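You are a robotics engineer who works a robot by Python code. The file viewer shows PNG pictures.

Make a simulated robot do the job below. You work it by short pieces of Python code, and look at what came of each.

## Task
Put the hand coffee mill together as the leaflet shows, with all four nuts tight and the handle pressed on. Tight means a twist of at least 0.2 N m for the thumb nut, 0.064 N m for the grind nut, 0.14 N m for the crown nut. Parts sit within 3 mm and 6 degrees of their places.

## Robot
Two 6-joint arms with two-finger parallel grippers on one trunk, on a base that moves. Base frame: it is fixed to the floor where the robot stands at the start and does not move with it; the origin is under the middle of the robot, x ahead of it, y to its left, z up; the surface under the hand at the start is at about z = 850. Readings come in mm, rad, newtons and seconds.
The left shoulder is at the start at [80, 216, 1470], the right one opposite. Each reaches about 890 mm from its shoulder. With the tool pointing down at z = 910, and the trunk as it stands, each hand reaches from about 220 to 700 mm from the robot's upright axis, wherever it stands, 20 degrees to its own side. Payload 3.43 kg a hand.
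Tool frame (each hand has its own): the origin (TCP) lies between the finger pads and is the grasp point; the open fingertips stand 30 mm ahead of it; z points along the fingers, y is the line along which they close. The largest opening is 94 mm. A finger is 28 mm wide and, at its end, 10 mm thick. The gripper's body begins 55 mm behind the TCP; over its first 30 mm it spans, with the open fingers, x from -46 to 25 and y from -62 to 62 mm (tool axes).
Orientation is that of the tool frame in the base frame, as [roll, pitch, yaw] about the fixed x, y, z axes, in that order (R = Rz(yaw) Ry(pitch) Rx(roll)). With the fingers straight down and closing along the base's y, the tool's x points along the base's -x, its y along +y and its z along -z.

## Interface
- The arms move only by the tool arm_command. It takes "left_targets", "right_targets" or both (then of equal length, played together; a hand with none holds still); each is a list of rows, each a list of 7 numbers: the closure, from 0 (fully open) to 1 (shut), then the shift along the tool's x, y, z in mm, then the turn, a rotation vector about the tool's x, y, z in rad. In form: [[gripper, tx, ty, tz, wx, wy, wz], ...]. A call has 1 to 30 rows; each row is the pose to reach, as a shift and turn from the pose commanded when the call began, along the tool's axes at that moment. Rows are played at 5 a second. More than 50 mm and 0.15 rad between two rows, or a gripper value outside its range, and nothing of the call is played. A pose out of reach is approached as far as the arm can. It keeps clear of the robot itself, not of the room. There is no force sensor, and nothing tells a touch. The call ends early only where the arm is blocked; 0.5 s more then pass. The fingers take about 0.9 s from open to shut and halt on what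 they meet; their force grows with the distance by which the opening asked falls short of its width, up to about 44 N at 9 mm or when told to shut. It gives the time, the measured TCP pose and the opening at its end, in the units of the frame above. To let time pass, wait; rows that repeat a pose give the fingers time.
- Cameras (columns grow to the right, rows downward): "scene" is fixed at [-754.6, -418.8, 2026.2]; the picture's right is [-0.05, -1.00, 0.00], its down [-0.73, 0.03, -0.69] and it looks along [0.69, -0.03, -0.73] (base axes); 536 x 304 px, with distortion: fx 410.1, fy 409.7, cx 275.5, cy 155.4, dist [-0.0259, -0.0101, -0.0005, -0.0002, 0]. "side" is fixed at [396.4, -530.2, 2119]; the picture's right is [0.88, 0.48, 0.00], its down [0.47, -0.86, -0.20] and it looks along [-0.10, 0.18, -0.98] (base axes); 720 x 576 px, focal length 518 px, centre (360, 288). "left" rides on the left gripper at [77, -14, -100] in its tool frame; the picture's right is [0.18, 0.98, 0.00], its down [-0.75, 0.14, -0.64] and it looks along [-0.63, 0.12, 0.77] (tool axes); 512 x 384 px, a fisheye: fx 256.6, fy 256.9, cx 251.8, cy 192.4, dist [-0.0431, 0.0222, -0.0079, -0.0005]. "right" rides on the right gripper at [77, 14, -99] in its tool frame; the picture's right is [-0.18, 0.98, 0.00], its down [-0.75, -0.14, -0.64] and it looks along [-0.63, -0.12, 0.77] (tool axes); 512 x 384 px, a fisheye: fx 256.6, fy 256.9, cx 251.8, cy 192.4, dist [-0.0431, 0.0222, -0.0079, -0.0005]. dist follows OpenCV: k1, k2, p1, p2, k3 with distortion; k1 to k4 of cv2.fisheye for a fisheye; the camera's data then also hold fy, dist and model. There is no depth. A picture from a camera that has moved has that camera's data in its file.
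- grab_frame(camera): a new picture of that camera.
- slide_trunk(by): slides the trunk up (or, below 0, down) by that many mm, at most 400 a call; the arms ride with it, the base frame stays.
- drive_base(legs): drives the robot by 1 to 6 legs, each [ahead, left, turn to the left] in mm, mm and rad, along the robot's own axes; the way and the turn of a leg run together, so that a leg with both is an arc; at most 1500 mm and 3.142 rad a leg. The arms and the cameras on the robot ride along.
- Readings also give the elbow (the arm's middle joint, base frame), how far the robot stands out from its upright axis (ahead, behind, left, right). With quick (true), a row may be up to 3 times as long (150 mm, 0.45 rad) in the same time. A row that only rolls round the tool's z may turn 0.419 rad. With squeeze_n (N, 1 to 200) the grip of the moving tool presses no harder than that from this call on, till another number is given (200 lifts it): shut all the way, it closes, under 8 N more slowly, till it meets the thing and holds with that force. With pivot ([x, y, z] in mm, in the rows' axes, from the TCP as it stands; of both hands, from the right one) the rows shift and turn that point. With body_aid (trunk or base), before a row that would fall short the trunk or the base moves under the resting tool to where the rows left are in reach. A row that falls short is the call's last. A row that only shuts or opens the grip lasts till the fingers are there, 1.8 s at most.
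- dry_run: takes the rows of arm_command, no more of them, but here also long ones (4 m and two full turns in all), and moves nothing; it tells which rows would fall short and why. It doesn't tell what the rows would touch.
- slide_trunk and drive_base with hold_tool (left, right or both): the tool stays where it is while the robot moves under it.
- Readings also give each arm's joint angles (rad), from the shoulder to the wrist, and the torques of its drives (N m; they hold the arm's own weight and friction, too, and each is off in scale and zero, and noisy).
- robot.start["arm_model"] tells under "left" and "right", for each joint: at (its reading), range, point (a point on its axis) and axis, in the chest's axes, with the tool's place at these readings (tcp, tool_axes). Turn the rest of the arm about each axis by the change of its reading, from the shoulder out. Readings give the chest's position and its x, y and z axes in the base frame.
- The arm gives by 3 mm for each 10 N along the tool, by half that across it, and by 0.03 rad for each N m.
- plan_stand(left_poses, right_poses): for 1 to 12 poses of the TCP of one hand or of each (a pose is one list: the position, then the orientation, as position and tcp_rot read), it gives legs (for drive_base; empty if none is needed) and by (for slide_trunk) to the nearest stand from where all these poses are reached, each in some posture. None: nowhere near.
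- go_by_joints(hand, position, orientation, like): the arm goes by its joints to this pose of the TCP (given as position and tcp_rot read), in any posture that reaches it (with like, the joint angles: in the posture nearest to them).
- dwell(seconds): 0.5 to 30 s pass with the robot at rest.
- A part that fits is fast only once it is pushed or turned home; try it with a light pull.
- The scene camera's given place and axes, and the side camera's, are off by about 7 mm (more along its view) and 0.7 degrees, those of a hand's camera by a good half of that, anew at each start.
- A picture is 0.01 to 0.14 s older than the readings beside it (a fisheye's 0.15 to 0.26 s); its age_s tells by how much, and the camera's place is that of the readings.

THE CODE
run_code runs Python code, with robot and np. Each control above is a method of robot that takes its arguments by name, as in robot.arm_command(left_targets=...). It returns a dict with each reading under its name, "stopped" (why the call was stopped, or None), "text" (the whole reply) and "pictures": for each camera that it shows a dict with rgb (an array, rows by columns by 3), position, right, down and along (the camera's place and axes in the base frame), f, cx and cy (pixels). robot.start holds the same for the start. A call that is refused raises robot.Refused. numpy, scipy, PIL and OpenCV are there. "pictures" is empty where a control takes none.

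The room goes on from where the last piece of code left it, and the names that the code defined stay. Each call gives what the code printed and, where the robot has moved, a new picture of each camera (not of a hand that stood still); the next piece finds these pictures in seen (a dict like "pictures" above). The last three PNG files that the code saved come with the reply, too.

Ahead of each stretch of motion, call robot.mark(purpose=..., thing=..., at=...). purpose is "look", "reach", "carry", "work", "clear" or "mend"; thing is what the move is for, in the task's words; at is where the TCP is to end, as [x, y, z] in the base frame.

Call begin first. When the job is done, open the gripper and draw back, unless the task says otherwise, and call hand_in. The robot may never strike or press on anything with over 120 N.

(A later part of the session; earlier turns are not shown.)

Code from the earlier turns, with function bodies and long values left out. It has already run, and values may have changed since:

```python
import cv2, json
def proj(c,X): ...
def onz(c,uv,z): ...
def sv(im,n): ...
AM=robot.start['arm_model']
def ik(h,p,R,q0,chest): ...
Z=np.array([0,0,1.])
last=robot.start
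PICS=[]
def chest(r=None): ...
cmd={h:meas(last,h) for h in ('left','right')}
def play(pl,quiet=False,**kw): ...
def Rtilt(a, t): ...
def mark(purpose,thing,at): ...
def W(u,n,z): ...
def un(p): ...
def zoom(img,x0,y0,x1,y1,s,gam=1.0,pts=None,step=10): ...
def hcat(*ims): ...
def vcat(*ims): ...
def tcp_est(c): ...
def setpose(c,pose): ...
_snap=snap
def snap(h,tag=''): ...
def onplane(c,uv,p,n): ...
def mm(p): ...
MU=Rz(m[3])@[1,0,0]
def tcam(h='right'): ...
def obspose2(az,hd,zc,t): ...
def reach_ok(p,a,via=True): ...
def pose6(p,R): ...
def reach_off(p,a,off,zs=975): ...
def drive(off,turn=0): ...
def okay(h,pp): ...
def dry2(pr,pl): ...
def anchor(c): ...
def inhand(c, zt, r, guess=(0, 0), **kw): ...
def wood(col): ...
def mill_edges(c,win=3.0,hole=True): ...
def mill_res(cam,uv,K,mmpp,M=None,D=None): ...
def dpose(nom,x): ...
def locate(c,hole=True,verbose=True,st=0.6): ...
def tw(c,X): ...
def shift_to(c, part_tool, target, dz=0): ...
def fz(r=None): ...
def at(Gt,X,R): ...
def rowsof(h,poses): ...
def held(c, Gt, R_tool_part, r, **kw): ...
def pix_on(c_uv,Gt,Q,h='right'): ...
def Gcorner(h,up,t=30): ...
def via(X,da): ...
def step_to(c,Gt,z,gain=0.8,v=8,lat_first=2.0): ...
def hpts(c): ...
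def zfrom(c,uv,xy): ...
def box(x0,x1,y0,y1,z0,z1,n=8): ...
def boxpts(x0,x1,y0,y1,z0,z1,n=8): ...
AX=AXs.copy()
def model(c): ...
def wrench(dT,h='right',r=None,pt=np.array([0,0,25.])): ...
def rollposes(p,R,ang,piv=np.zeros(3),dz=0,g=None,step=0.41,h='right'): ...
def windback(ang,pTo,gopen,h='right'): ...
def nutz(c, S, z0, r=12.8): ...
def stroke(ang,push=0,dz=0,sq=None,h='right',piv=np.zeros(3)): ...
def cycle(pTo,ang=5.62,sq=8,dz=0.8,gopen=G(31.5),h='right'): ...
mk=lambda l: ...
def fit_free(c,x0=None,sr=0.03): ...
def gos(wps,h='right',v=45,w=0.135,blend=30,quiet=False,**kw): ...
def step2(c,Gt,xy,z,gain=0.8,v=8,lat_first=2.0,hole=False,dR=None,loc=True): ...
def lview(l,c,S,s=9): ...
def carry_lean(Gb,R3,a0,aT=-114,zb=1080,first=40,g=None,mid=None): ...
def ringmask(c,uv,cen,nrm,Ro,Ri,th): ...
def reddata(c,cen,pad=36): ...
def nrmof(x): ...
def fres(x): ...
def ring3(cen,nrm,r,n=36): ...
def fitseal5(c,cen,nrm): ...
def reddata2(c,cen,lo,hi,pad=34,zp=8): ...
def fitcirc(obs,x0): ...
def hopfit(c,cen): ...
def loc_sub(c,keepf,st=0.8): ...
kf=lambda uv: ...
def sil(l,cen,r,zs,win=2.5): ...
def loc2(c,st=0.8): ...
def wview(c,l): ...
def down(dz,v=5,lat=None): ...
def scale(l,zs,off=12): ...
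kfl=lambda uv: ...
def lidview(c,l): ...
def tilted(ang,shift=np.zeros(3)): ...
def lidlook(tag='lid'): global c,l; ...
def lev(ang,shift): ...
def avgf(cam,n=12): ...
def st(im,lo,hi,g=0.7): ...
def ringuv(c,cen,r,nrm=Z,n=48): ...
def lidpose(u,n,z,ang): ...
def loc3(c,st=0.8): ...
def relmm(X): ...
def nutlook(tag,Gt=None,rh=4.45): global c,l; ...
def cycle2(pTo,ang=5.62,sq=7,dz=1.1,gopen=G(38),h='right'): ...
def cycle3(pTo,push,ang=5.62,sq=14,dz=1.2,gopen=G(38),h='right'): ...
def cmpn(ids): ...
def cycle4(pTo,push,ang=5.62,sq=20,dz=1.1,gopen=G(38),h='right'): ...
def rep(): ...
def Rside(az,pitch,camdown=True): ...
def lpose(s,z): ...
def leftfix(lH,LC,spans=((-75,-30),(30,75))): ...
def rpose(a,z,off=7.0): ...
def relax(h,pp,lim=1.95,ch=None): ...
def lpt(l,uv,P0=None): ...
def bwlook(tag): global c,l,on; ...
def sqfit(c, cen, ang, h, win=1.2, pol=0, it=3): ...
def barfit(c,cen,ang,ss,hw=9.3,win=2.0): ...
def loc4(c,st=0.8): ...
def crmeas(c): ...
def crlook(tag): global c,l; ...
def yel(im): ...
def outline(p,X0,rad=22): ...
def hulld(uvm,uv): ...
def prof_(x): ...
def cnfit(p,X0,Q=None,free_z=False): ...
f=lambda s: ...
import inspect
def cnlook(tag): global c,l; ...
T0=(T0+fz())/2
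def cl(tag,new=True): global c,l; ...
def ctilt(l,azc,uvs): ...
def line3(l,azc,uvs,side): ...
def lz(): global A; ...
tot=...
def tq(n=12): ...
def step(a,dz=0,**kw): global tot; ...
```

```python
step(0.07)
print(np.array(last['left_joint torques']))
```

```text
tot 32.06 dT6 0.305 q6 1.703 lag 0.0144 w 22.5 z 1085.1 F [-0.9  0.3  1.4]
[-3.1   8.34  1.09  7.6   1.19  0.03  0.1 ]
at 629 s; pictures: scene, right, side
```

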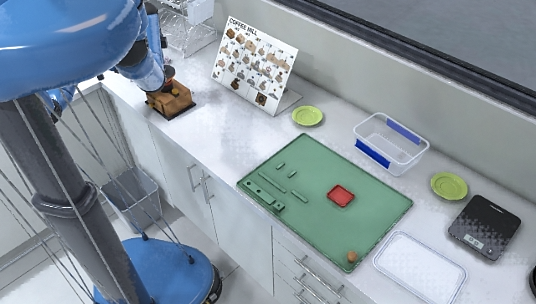

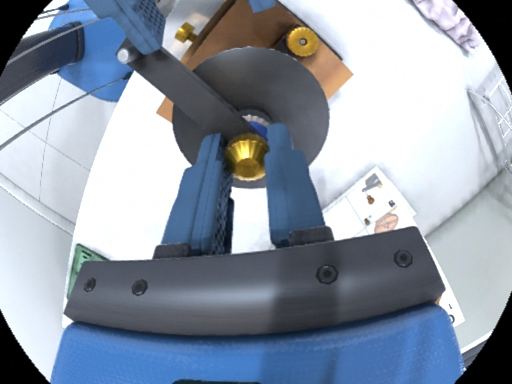

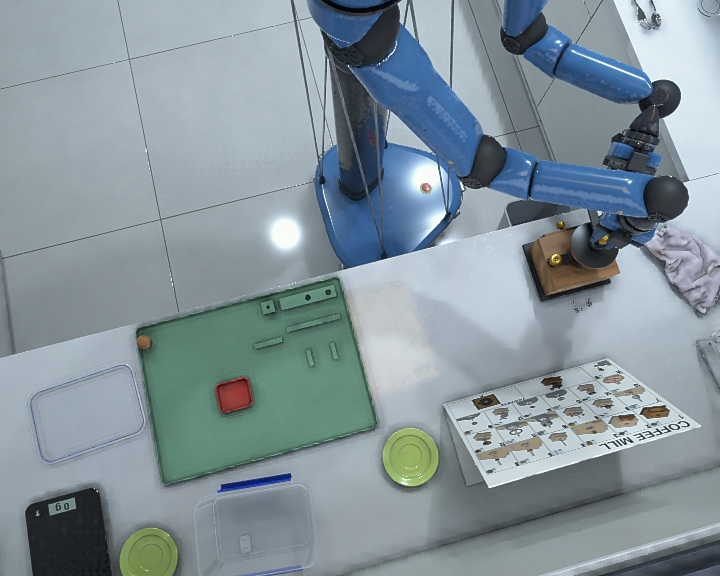

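```python
c=snap('right','cn_tight'); loc4(c)
sv(zoom(c['rgb'],100,0,300,200,5,0.8,pts=[proj(c,np.array([AX+[-2,0,1050]+r*np.array([np.cos(np.radians(129)),np.sin(np.radians(129)),0])+s*9*np.array([np.sin(np.radians(129)),-np.cos(np.radians(129)),0]) for r in range(20,101,8) for s in(-1,1)]))]),'a.png')
print(AM['left']['range'],AM['right']['range']); print(last['left_joint angles'],last['right_joint angles'], last['left_elbow'] if 'left_elbow' in last else [k for k in last])
```

```text
dp [-1.27 -0.83 -1.43] [31  3  8 28] mad 0.62
[[-1.8675, 1.8675], [-1.15192, 2.16421], [0.0, 0.0], [0.03491, 2.56563], [-2.86234, 2.86234], [-2.00713, 2.00713], [-3.00197, 3.00197]] [[-1.8675, 1.8675], [-1.15192, 2.16421], [0.0, 0.0], [0.03491, 2.56563], [-2.86234, 2.86234], [-2.00713, 2.00713], [-3.00197, 3.00197]]
[0.108, 0.106, 0.0, 1.716, 0.958, -1.426, -1.182] [-0.414, 0.62, 0.0, 1.318, -0.002, -1.93, 1.703] [333.7, 325.9, 1124.2]
at 629 s; pictures: a.png
```

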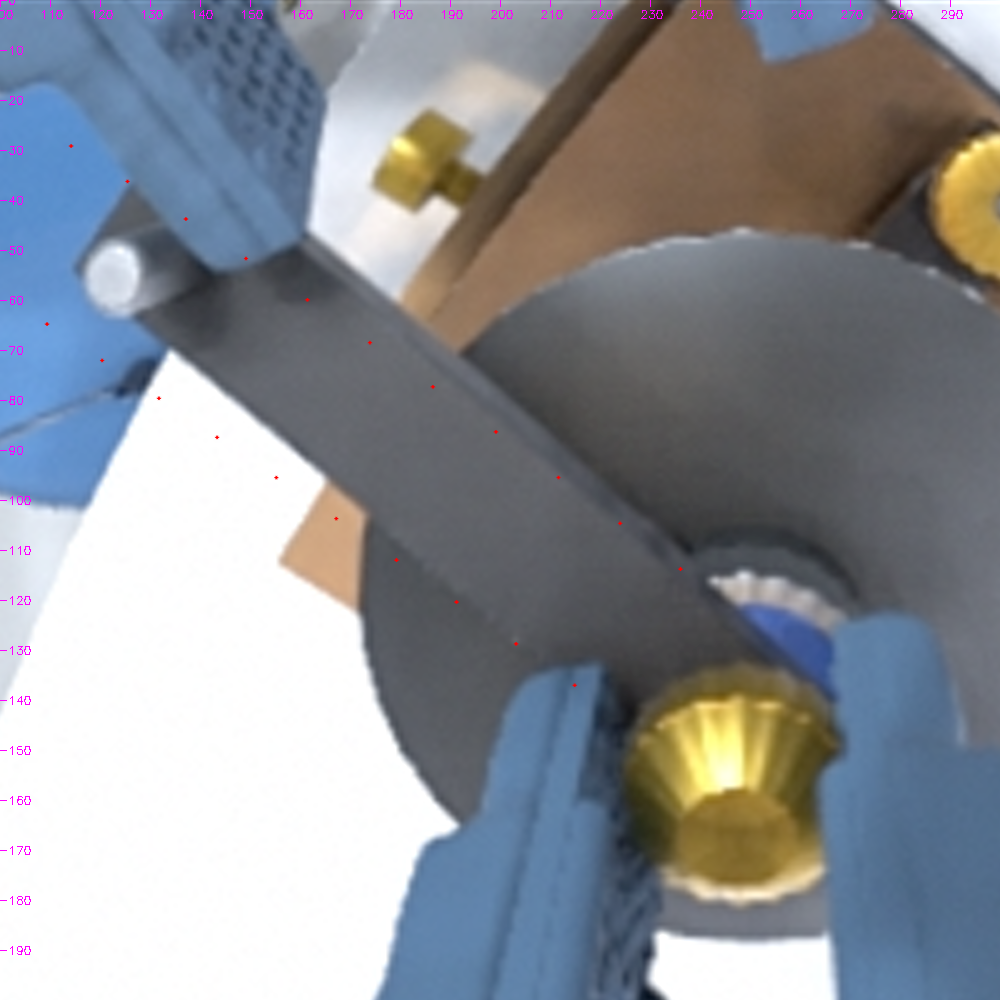

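```python
setpose(c,tcp_est(c))
E=onz(c,np.array([[126.5,62],[166,96.3],[203,129]]),1050); E[0]=onz(c,np.array([126.5,62]),1047.5); E[1]=onz(c,np.array([166,96.3]),1049); d_=E[0]-E[2]; azc=np.degrees(np.arctan2(d_[1],d_[0]))%360; print(azc,E-AX)
Pn=onz(c,np.array([122.6,56]),1063.5)-AX-[-3,0.5,0]; print(Pn,np.degrees(np.arctan2(Pn[1],Pn[0])),np.linalg.norm(Pn[:2]))
```

```text
123.0591202384602 [[ -57.14   64.33 1047.5 ]
 [ -40.67   39.17 1049.  ]
 [ -25.8    16.17 1050.  ]]
[ -46.83   68.24 1063.5 ] 124.45689605720051 82.76602588032834
at 629 s; pictures: none, as the robot has not moved
```

```python
p0,R0=cmd['right']; mark('work','crank',p0)
pp=rollposes(p0,R0,-1.76,g=1.0,step=0.26); play({'right':pp+[pp[-1]]},quiet=True); rep()
c=snap('right','crank223'); l=snap('left','crank223'); loc4(c)
A=avgf('left',8).astype(np.uint8)
sv(hcat(zoom(c['rgb'],110,0,300,200,4,0.8),zoom(A,150,110,275,185,6.4,0.7,step=5)) if False else zoom(c['rgb'],110,0,300,200,5,0.8),'a.png')
sv(zoom(A,150,110,275,185,11,0.7,step=5),'b.png')
```

```text
tot 32.06 dT6 -0.015 q6 -0.045 lag 0.0036 w 22.5 z 1084.0 F [ 0.1  2.5 -1.1]
dp [ 1.07  1.29 -0.74] [ 7 24  7 41] mad 0.45
at 631 s; pictures: scene, right, side, a.png, b.png
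```

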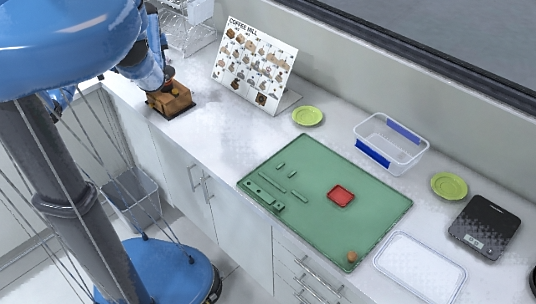

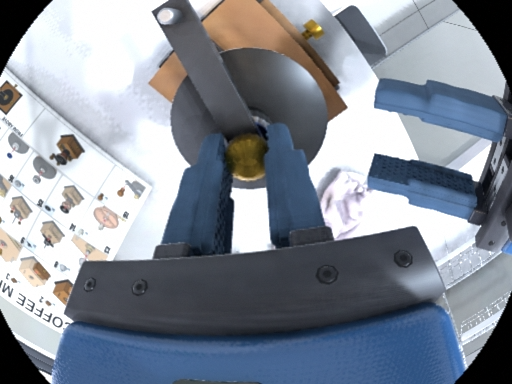

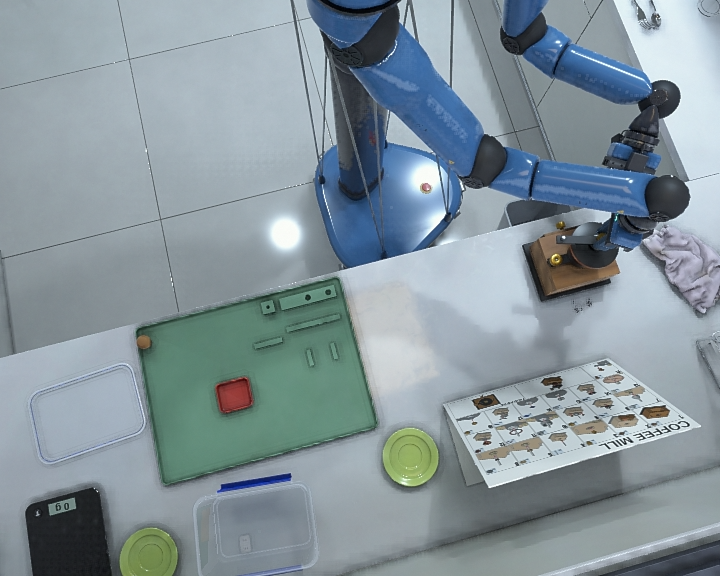

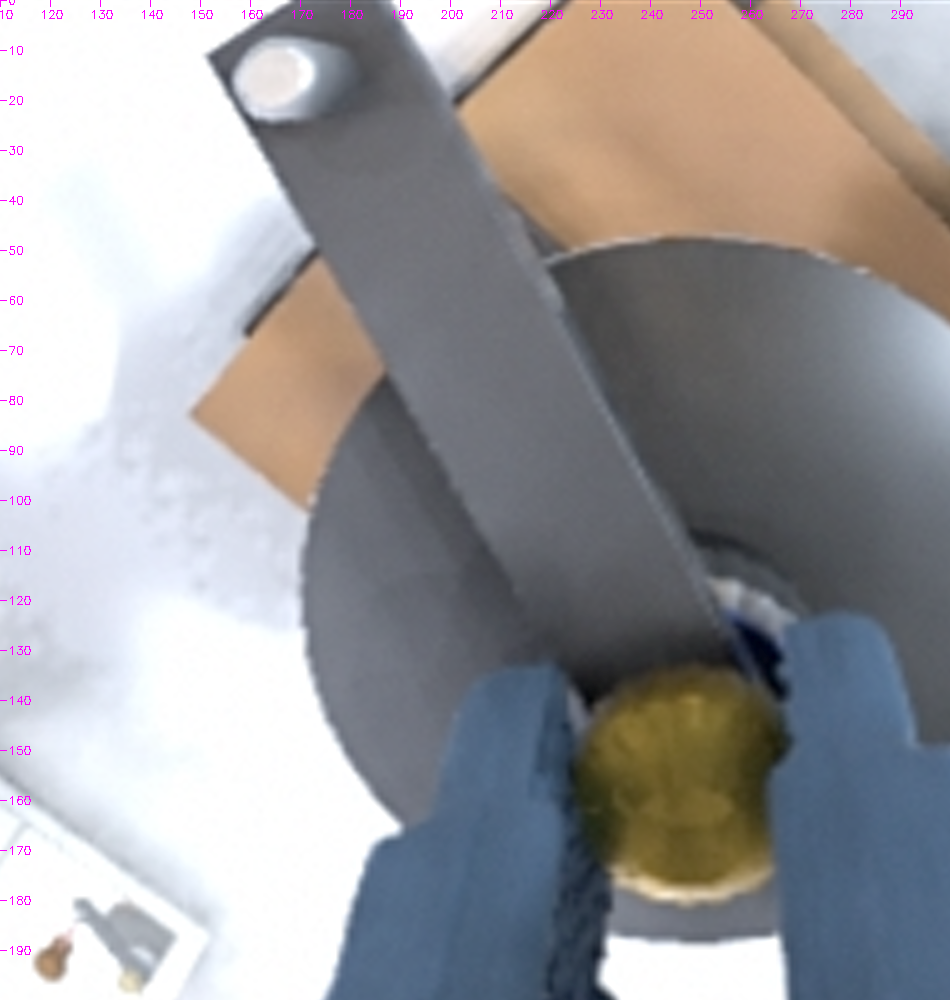

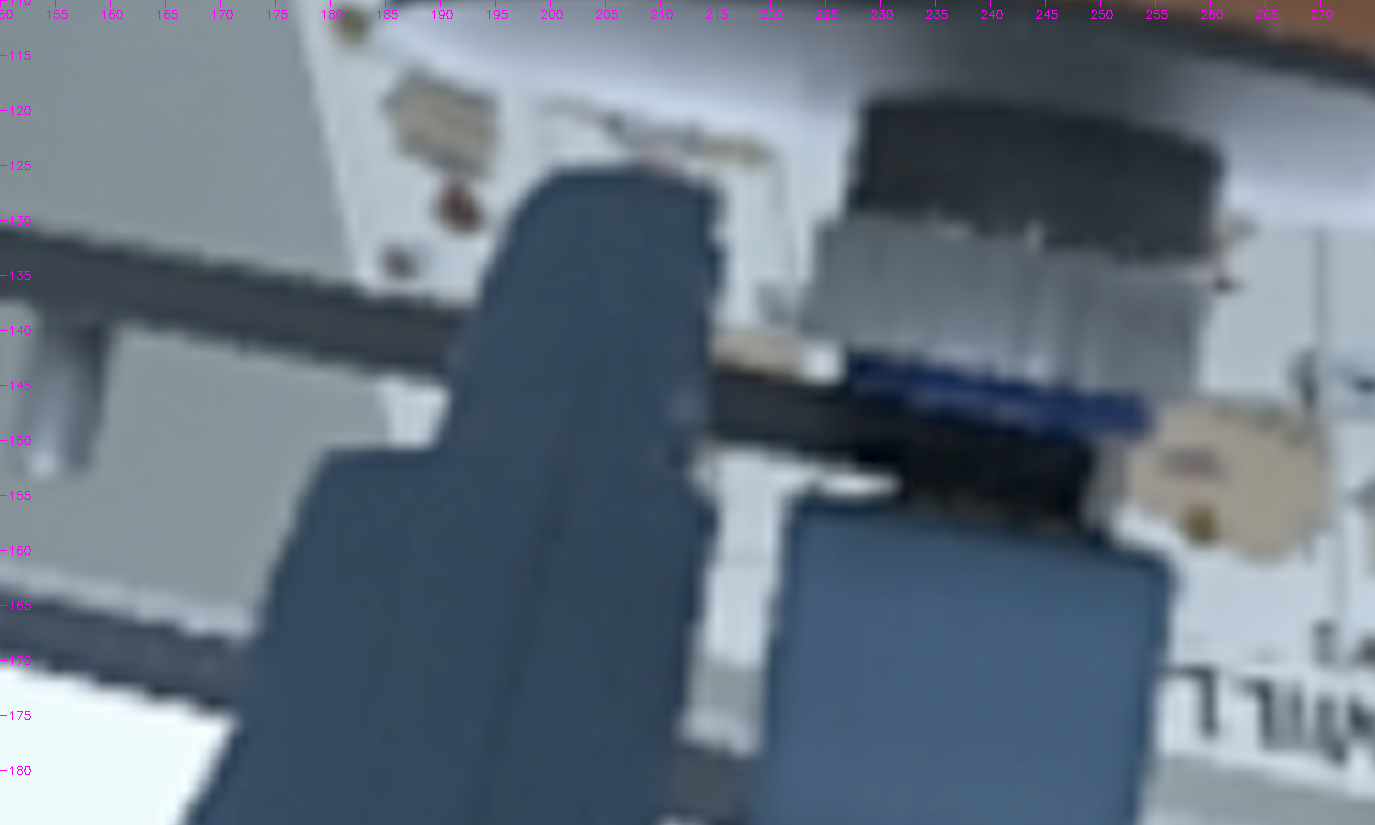

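```python
ct=[p for p in (PICS.values() if isinstance(PICS,dict) else PICS) if p.get('tag')=='cn_tight'] if True else None
print(type(PICS), len(ct)); 
B=avgf('right',10)
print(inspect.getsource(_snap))
```

```text
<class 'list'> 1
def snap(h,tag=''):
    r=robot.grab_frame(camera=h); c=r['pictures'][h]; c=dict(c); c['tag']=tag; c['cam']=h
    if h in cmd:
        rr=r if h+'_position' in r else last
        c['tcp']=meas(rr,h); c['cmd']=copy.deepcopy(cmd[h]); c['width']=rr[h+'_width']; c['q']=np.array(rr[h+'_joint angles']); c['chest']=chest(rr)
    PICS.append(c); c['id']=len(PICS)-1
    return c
at 631 s; pictures: none, as the robot has not moved
```

```python
c0=ct[0]
sv(hcat(zoom(c0['rgb'],238,100,282,135,18,0.9,step=5),zoom(B.astype(np.uint8),238,100,282,135,18,0.7,step=5)),'a.png')
l0=[p for p in PICS if p.get('tag')=='cn16' and p['cam']=='left'][0]
sv(hcat(zoom(l0['rgb'],218,122,264,160,17,0.7,step=5),zoom(A,218,122,264,160,17,0.7,step=5)),'b.png')
```

```text
at 631 s; pictures: a.png, b.png
```

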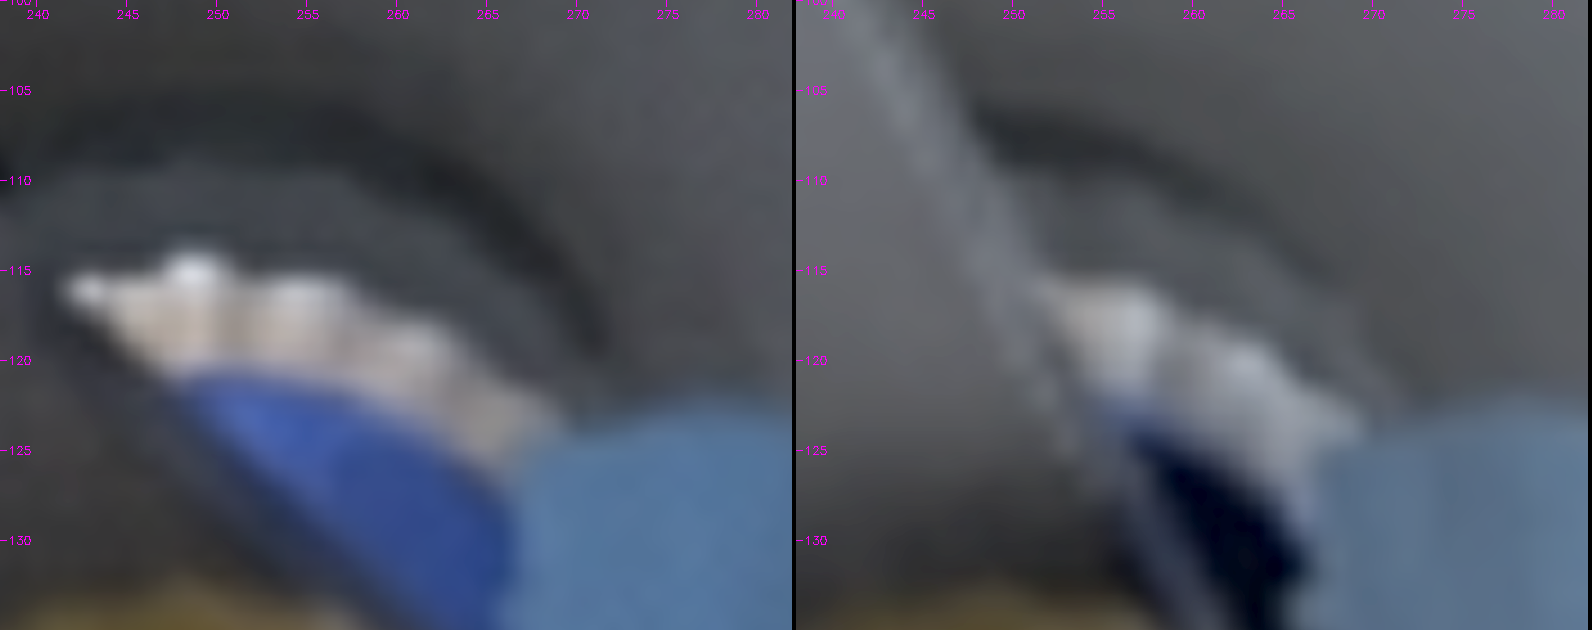

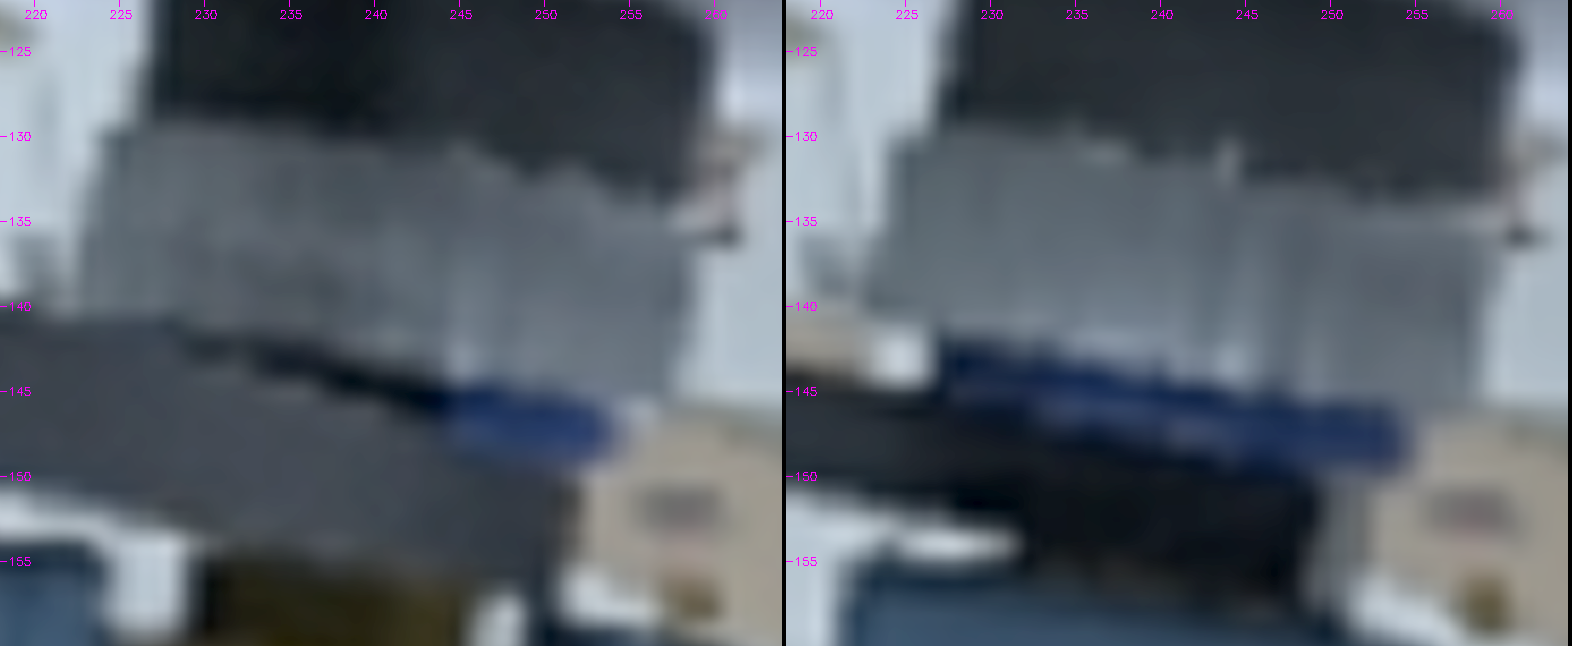

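```python
def byt(tag,cam): return [p for p in PICS if p.get('tag')==tag and p['cam']==cam][-1]
tags=['cn13','cn14','cn15','cn16','cn_tight','crank223']
ims=[zoom(byt(t,'right')['rgb'],215,100,282,140,7.9,0.8,step=10) for t in tags]
sv(vcat(hcat(*ims[:3]),hcat(*ims[3:])),'a.png')
tags2=['cn11','cn12','cn13','cn14','cn15','cn16']
ims=[zoom(st(byt(t,'left')['rgb'],40,150,1).astype(np.uint8),218,122,264,160,11.5,1,step=5) for t in tags2]
sv(vcat(hcat(*ims[:3]),hcat(*ims[3:])),'b.png')
```

```text
at 631 s; pictures: a.png, b.png
```

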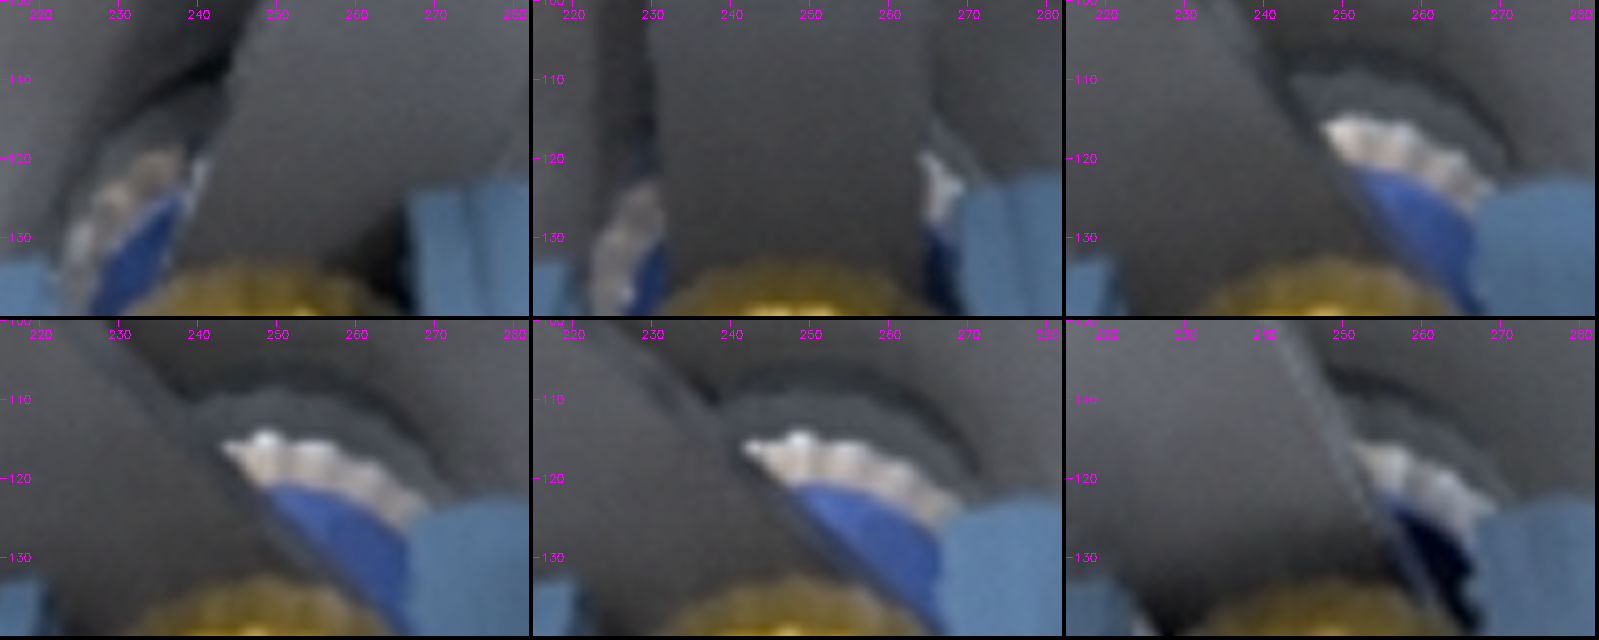

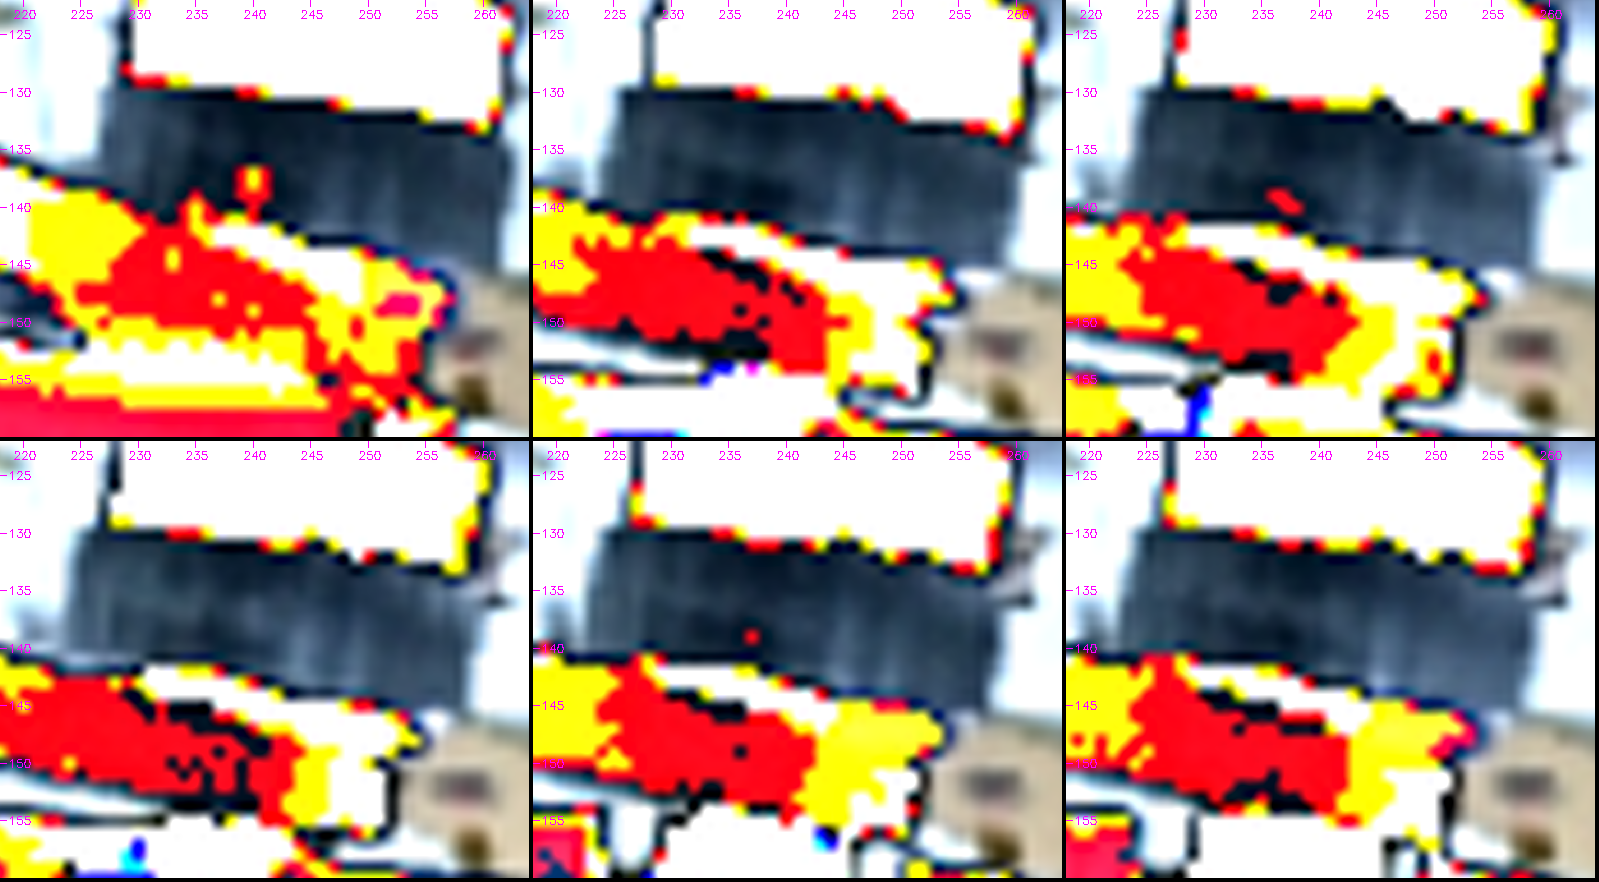

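```python
setpose(c,tcp_est(c))
E=np.array([onz(c,np.array(uv),z) for uv,z in [((151.3,11.3),1047.3),((174,50),1048.3),((187,74),1049),((213,120),1050.2)]]); d_=E[0]-E[3]; azc=np.degrees(np.arctan2(d_[1],d_[0]))%360; print(azc,(E-AX).round(1))
def ray(c,uv):
    X=onz(c,np.array(uv,float),c['position'][2]-50 if (onz(c,np.array(uv,float),c['position'][2]-50)-c['position'])@c['along']>0 else c['position'][2]+50); d=X-c['position']; return c['position'],d/np.linalg.norm(d)
def tri(rs):
    M=sum(np.eye(3)-np.outer(d,d) for p,d in rs); b=sum((np.eye(3)-np.outer(d,d))@p for p,d in rs); X=np.linalg.solve(M,b)
    return X,[round(np.linalg.norm(np.cross(X-p,d)),2) for p,d in rs]
lf=dict(l,position=l['position']+[-1.5,1,-2.3])
X,e=tri([ray(c,(165,15.3)),ray(lf,(154.5,153.3))]); print('pin top',X-AX,e,np.linalg.norm((X-AX-[-3,0,0])[:2]))
line3(lf,azc,[(150,130.7),(170,134),(190,137.5),(222,143.8),(150,137.2),(170,140.8),(189,144.5),(216,150.5),(228,152.7)],1)
line3(lf,azc,[(150,130.7),(170,134),(190,137.5),(222,143.8),(150,137.2),(170,140.8),(189,144.5),(216,150.5),(228,152.7)],-1)
print([lpt(lf,uv) for uv in [(223,140.5),(258.5,146),(224.5,130),(259.5,134.3),(228,119.5),(261,123.5)]])
```

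```text
205.03930234595316 [[ -80.7  -47.1 1047.3]
 [ -58.4  -36.4 1048.3]
 [ -45.   -30.4 1049. ]
 [ -19.1  -18.3 1050.2]]
Traceback (most recent call last):
  File "code2", line 40, in onz
    d=ray(c,uv); t=(z-c['position'][2])/d[...,2]
  File "code318", line 4, in ray
    X=onz(c,np.array(uv,float),c['position'][2]-50 if (onz(c,np.array(uv,float),c['position'][2]-50)-c['position'])@c['along']>0 else c['position'][2]+50); d=X-c['position']; return c['position'],d/np.linalg.norm(d)
                                                       ~~~^^^^^^^^^^^^^^^^^^^^^^^^^^^^^^^^^^^^^^^^^^
  File "code2", line 40, in onz
    d=ray(c,uv); t=(z-c['position'][2])/d[...,2]
  File "code318", line 4, in ray
    X=onz(c,np.array(uv,float),c['position'][2]-50 if (onz(c,np.array(uv,float),c['position'][2]-50)-c['position'])@c['along']>0 else c['position'][2]+50); d=X-c['position']; return c['position'],d/np.linalg.norm(d)
                                                       ~~~^^^^^^^^^^^^^^^^^^^^^^^^^^^^^^^^^^^^^^^^^^
RecursionError: maximum recursion depth exceeded
at 631 s; pictures: none, as the robot has not moved
```

```python
import linecache,re
src=''.join(linecache.getlines('code2'))
for nm in ('ray','tri'):
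    exec(re.search(r'^def %s\(.*?(?=^\S)'%nm,src+'\nX',flags=re.S|re.M).group(0),globals())
lf=dict(l,position=l['position']+[-1.5,1,-2.3])
X,e=tri([(c,(165,15.3)),(lf,(154.5,153.3))]); print('pin top',X-AX,e,np.linalg.norm((X-AX-[-3,0,0])[:2]))
sgn=np.sign((l['position']-AX)@np.cross([np.cos(np.radians(azc)),np.sin(np.radians(azc)),0],Z))
line3(lf,azc,[(150,130.7),(170,134),(190,137.5),(222,143.8),(150,137.2),(170,140.8),(189,144.5),(216,150.5),(228,152.7)],sgn)
print([lpt(lf,uv) for uv in [(223,140.5),(258.5,146),(224.5,130),(259.5,134.3),(228,119.5),(261,123.5)]])
```

```text
pin top [ -78.63  -35.86 1059.65] [array([ 0.1, -3.2]), array([1.5, 0.2])] 83.70231130934766
[[  92.3 1038.1]
 [  69.5 1039.4]
 [  48.6 1040.5]
 [  17.9 1042.4]
 [  91.2 1044.4]
 [  68.4 1045.6]
 [  48.6 1046.9]
 [  22.4 1048.9]
 [  11.4 1049.2]]
[array([ -19.27, 1039.29]), array([  12.48, 1039.42]), array([ -19.41, 1029.84]), array([  11.73, 1028.98]), array([ -17.83, 1020.06]), array([  11.54, 1019.17])]
at 631 s; pictures: none, as the robot has not moved
```

```python
p0,R0=cmd['right']
pp=rollposes(p0,R0,-np.radians(18),g=1.0,step=0.16); play({'right':pp+[pp[-1]]},quiet=True); rep()
c=snap('right','crank223b'); l=snap('left','crank223b')
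A=avgf('left',8).astype(np.uint8)
sv(hcat(zoom(c['rgb'],130,0,290,160,4.5,0.8),zoom(A,150,110,240,185,9.6,0.7,step=5)),'a.png')
def Ranv(az,pitch=0):
    z=np.array([np.cos(np.radians(az))*np.cos(np.radians(pitch)),np.sin(np.radians(az))*np.cos(np.radians(pitch)),-np.sin(np.radians(pitch))])
    x=np.cross(z,Z); x/=np.linalg.norm(x); return np.stack([x,np.cross(z,x),z],1)
PIN=AX+[-2.5,0,0]-MU*83.7
for az_ in (-47,-55,-60,-70,-80):
    R=Ranv(az_); p=PIN+Z*1031-R[:,2]*18
    for q0 in ([0.1,0.1,0,1.7,0.96,-1.4,-1.2],[0.1,-0.2,0,1.9,0.5,-0.5,0.5]):
        q,e=ik('left',p,R,q0,chest()); print(az_,q.round(2),round(e,2))
print(Ranv(-60).round(2),cmd['left'][1].round(2))
```

```text
tot 32.06 dT6 -0.045 q6 -0.36 lag 0.0025 w 22.5 z 1083.9 F [-0.7  1.6  0.6]
-47 [-0.53 -0.07  0.    1.48  2.86 -0.16 -1.3 ] 4.11
-47 [-0.54 -0.07  0.    1.47 -0.07  0.17  1.64] 0.0
-55 [-0.45 -0.06  0.    1.46  2.16 -0.3  -0.61] 0.0
-55 [-0.45 -0.06  0.    1.46  2.16 -0.3  -0.61] 0.0
-60 [-0.39 -0.04  0.    1.44  1.96 -0.42 -0.43] 0.0
-60 [-0.39 -0.04  0.    1.44  1.96 -0.42 -0.43] 0.0
-70 [-0.29  0.02  0.    1.38  1.79 -0.68 -0.28] 0.0
-70 [-0.29  0.02  0.    1.38  1.79 -0.68 -0.28] 0.0
-80 [-0.22  0.1   0.    1.28  1.72 -0.93 -0.24] 0.0
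-80 [-0.22  0.1   0.    1.28  1.72 -0.93 -0.24] 0.0
[[-0.87 -0.    0.5 ]
 [-0.5   0.   -0.87]
 [ 0.   -1.   -0.  ]] [[-0.09  0.98  0.15]
 [ 0.51  0.17 -0.84]
 [-0.86  0.   -0.52]]
at 631 s; pictures: scene, right, side, a.png
```

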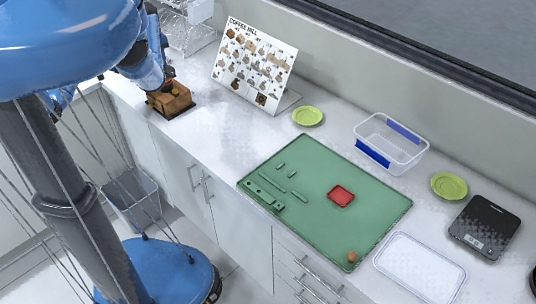

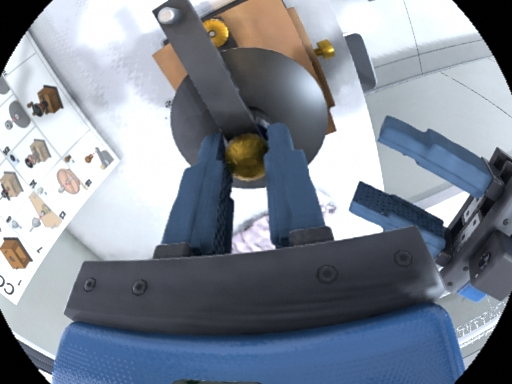

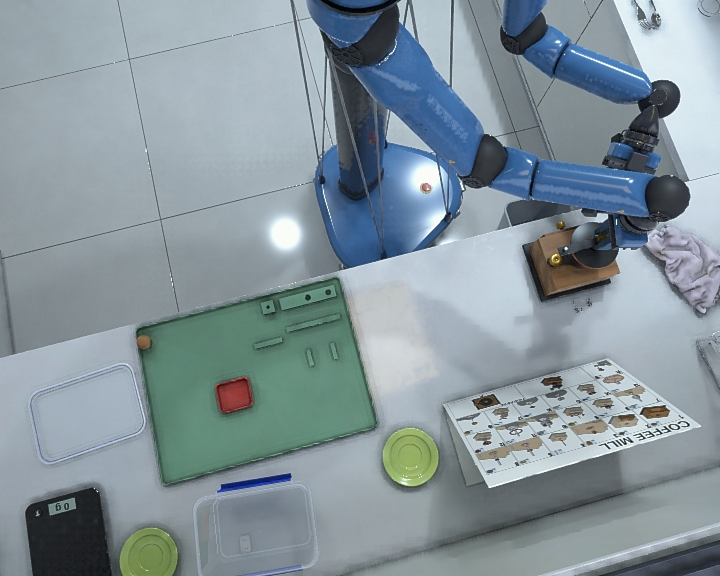

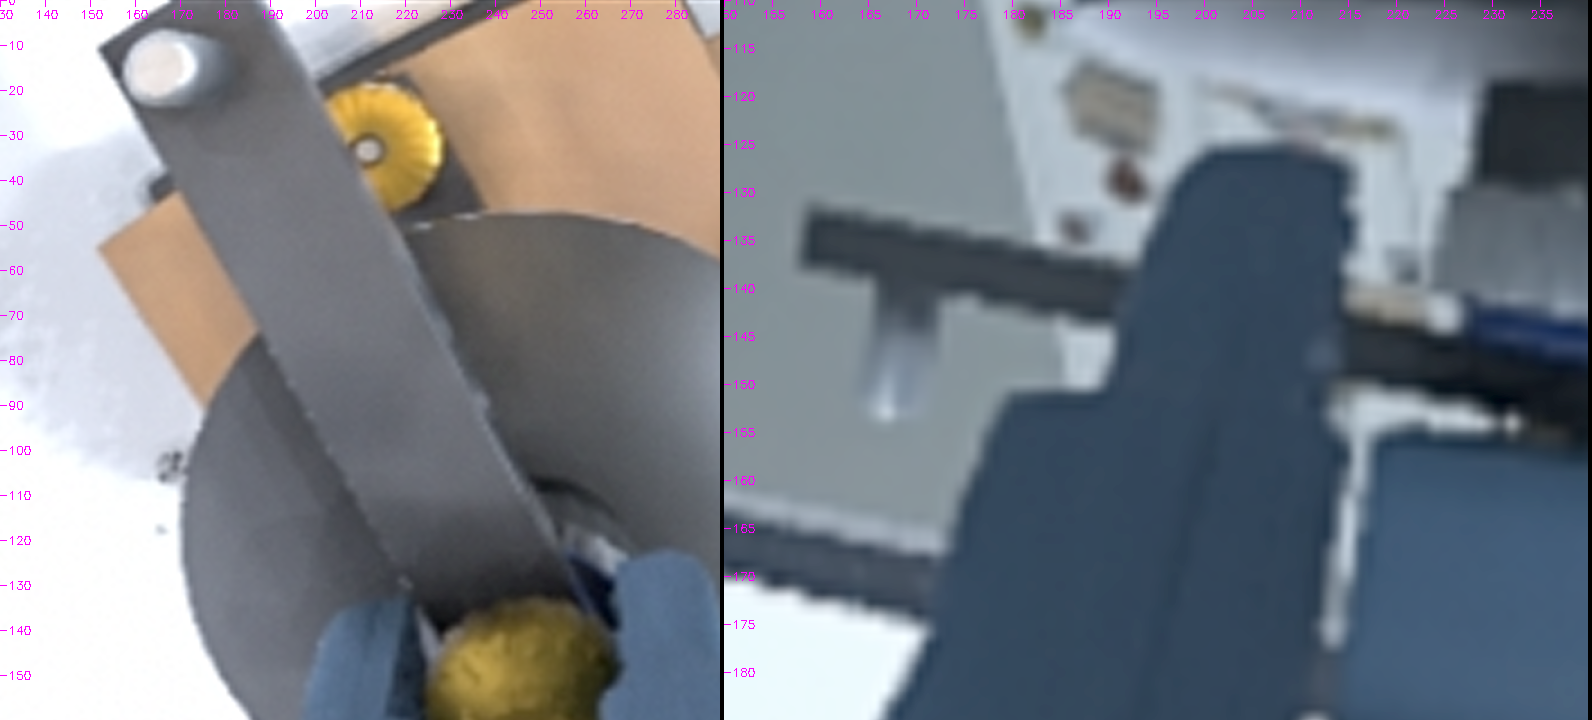

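```python
lf=dict(l,position=l['position']+[-1.5,1,-2.3])
PT,e=tri([(c,(165.5,14)),(lf,(167,153.3))]); print('pin top',PT,mm(PT),e)
HW=W(-543,411,853.2)
ims=[]
for i in [72,69,17,96]+[p['id'] for p in PICS if str(p.get('tag','')).startswith(('b1_','b4_','b5_')) and p['cam']=='right']:
    p=PICS[i]; uv=proj(p,HW+Z*20); d=np.linalg.norm(p['position']-HW); s=256/d; r=40*s
    print(i,p['tag'],uv.round(),round(d),(p['position']-HW).round())
    if 10<uv[0]<500 and 10<uv[1]<375: ims.append(cv2.resize(zoom(p['rgb'],uv[0]-r,uv[1]-r,uv[0]+r,uv[1]+r,380/(2*r),0.7,pts=[proj(p,np.array([HW,HW+Z*37]))]),(380,380)))
ims=ims[:8]
while len(ims)<8: ims.append(ims[0]*0)
sv(vcat(hcat(*ims[:4]),hcat(*ims[4:])),'a.png')
S=avgf('side',8).astype(np.uint8); Sc=avgf('scene',8).astype(np.uint8)
sv(hcat(zoom(S,125,320,175,370,12,0.8,step=5),zoom(Sc,330,235,380,285,12,0.8,step=5)),'b.png')
```

```text
pin top [ 632.59  -55.28 1059.8 ] [ -86.92   -2.89 1059.8 ] [array([ 2.2, -6.2]), array([2.7, 0.5])]
72 spring_grip [376.  38.] 170 [ 56.  64. 147.]
69 spring_hover [368.  49.] 193 [ 60.  61. 173.]
17 drawer_grip [ 73. 227.] 275 [229. -32. 150.]
96 hous_high [425. 160.] 492 [ 218. -157.  412.]
at 631 s; pictures: a.png, b.png
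```

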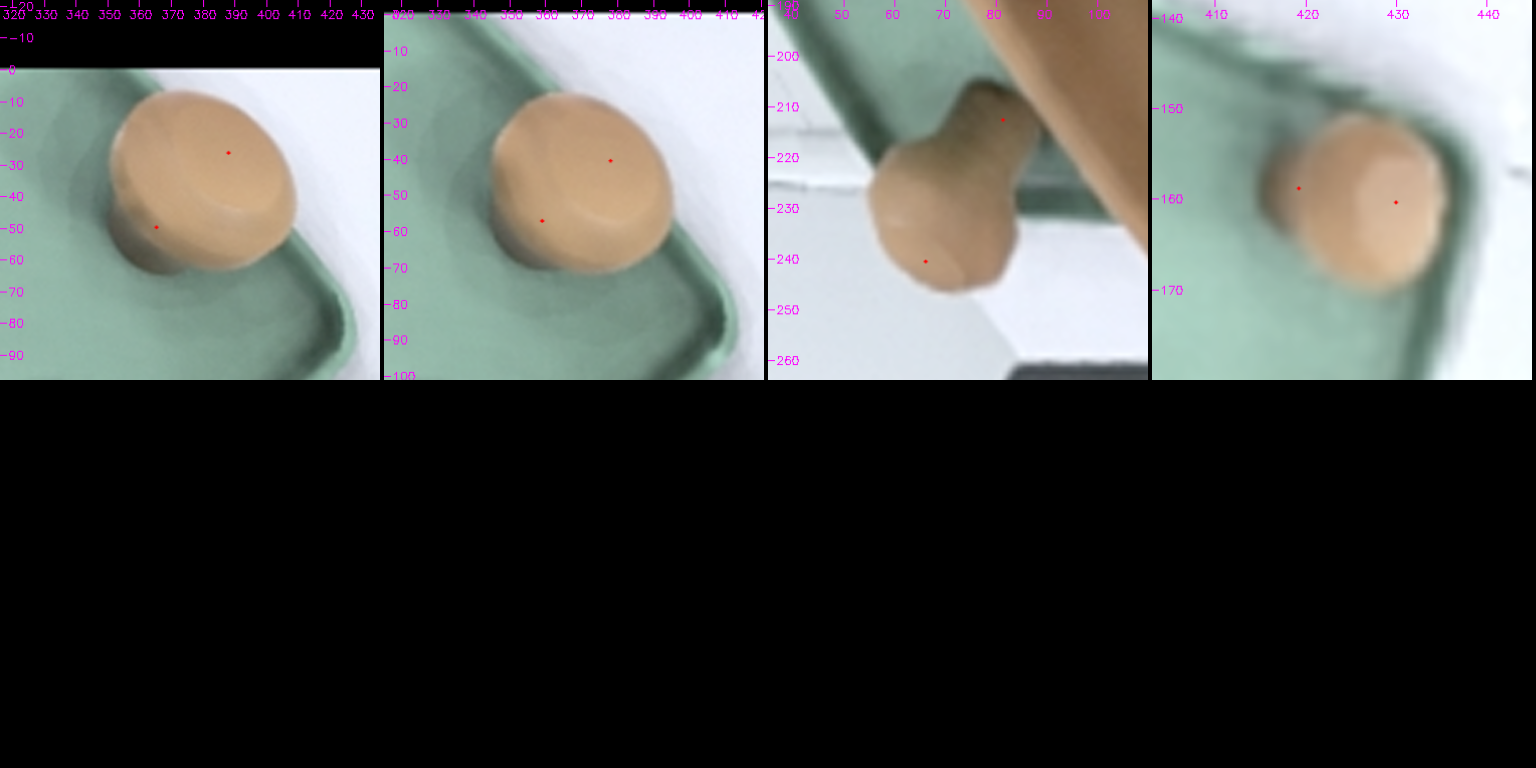

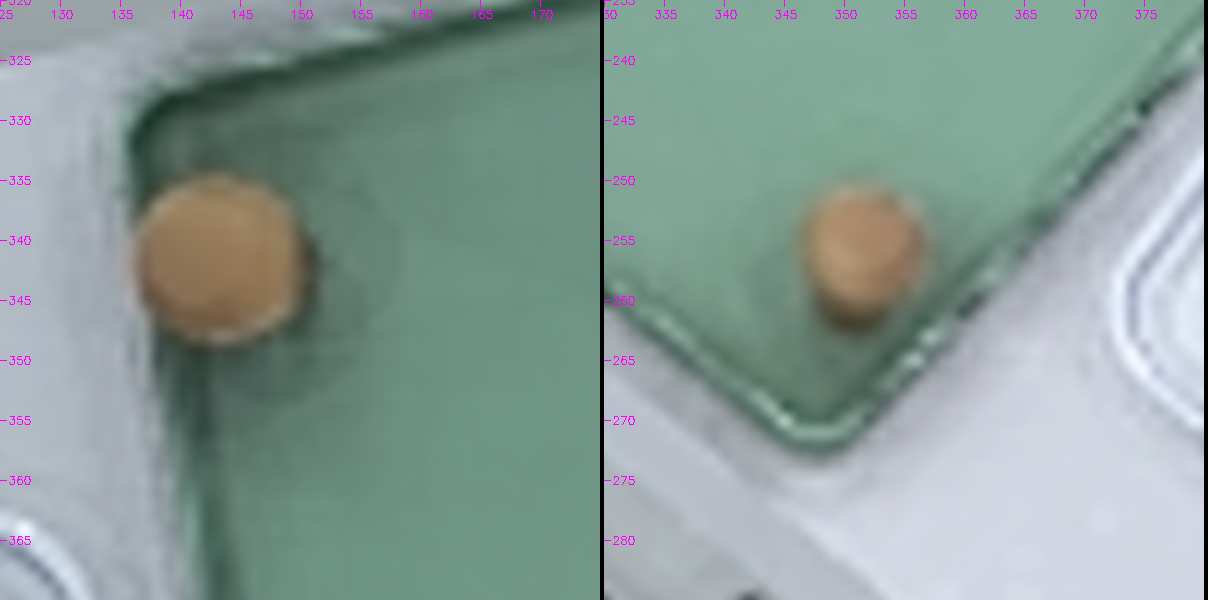

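```python
sh=chest()[0]+chest()[1]@np.array(AM['right']['point'][1]); print(sh,un(sh))
d_=HW-sh; aH=np.degrees(np.arctan2(d_[1],d_[0])); print(aH,np.linalg.norm(d_[:2]))
GH=np.array([0,0,17.])
for t in (20,24,28,32):
    R=Rtilt(aH,t); p=at(GH,HW+Z*29,R); q,e=ik('right',p,R,[-1.5,0.8,0,0.6,0,-1.0,0],chest()); print(t,q.round(2),round(e,2))
    R2=Rtilt(35,t); p2=at(GH,PT+Z*(29+12),R2); q,e=ik('right',p2,R2,last['right_joint angles'],chest()); print('  pin',q.round(2),round(e,2))
# finger profile from the left picture
t_=tcam('left')
for uv in [(205,125),(198,127),(193,135),(189.5,150.7),(178.5,151),(173,172),(214,128)]:
    print(uv,onplane(t_,np.array(uv,float),np.array([14.,0,0]),np.array([1.,0,0])).round(1))
print(last['left_width'])
```

```text
[ 149.17  -77.58 1484.95] [  57.29  158.08 1484.95]
-114.55256979960156 651.3975061700955
20 [-1.43 -1.09  0.    0.27 -0.12  0.44 -3.  ] 15.32
  pin [-0.22  0.31  0.    1.9   0.23 -1.92 -0.55] 0.0
24 [-1.42 -1.1   0.    0.32 -0.12  0.34 -3.  ] 9.24
  pin [-0.19  0.27  0.    1.93  0.27 -1.86 -0.56] 0.0
28 [-1.42 -1.13  0.    0.43 -0.13  0.21 -3.  ] 4.86
  pin [-0.17  0.24  0.    1.96  0.32 -1.8  -0.57] 0.0
32 [-1.41 -1.15  0.    0.52 -0.14  0.08 -3.  ] 1.79
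  pin [-0.15  0.2   0.    1.98  0.37 -1.73 -0.58] 0.0
(205, 125) [ 14.  -27.9  28.9]
(198, 127) [ 14.  -31.2  25.5]
(193, 135) [ 14.  -32.3  16. ]
(189.5, 150.7) [ 14.  -31.2   1.1]
(178.5, 151) [ 14.  -36.1  -0.3]
(173, 172) [ 14.  -34.9 -16.2]
(214, 128) [ 14.  -22.6  26.7]
41.5
at 631 s; pictures: none, as the robot has not moved
```

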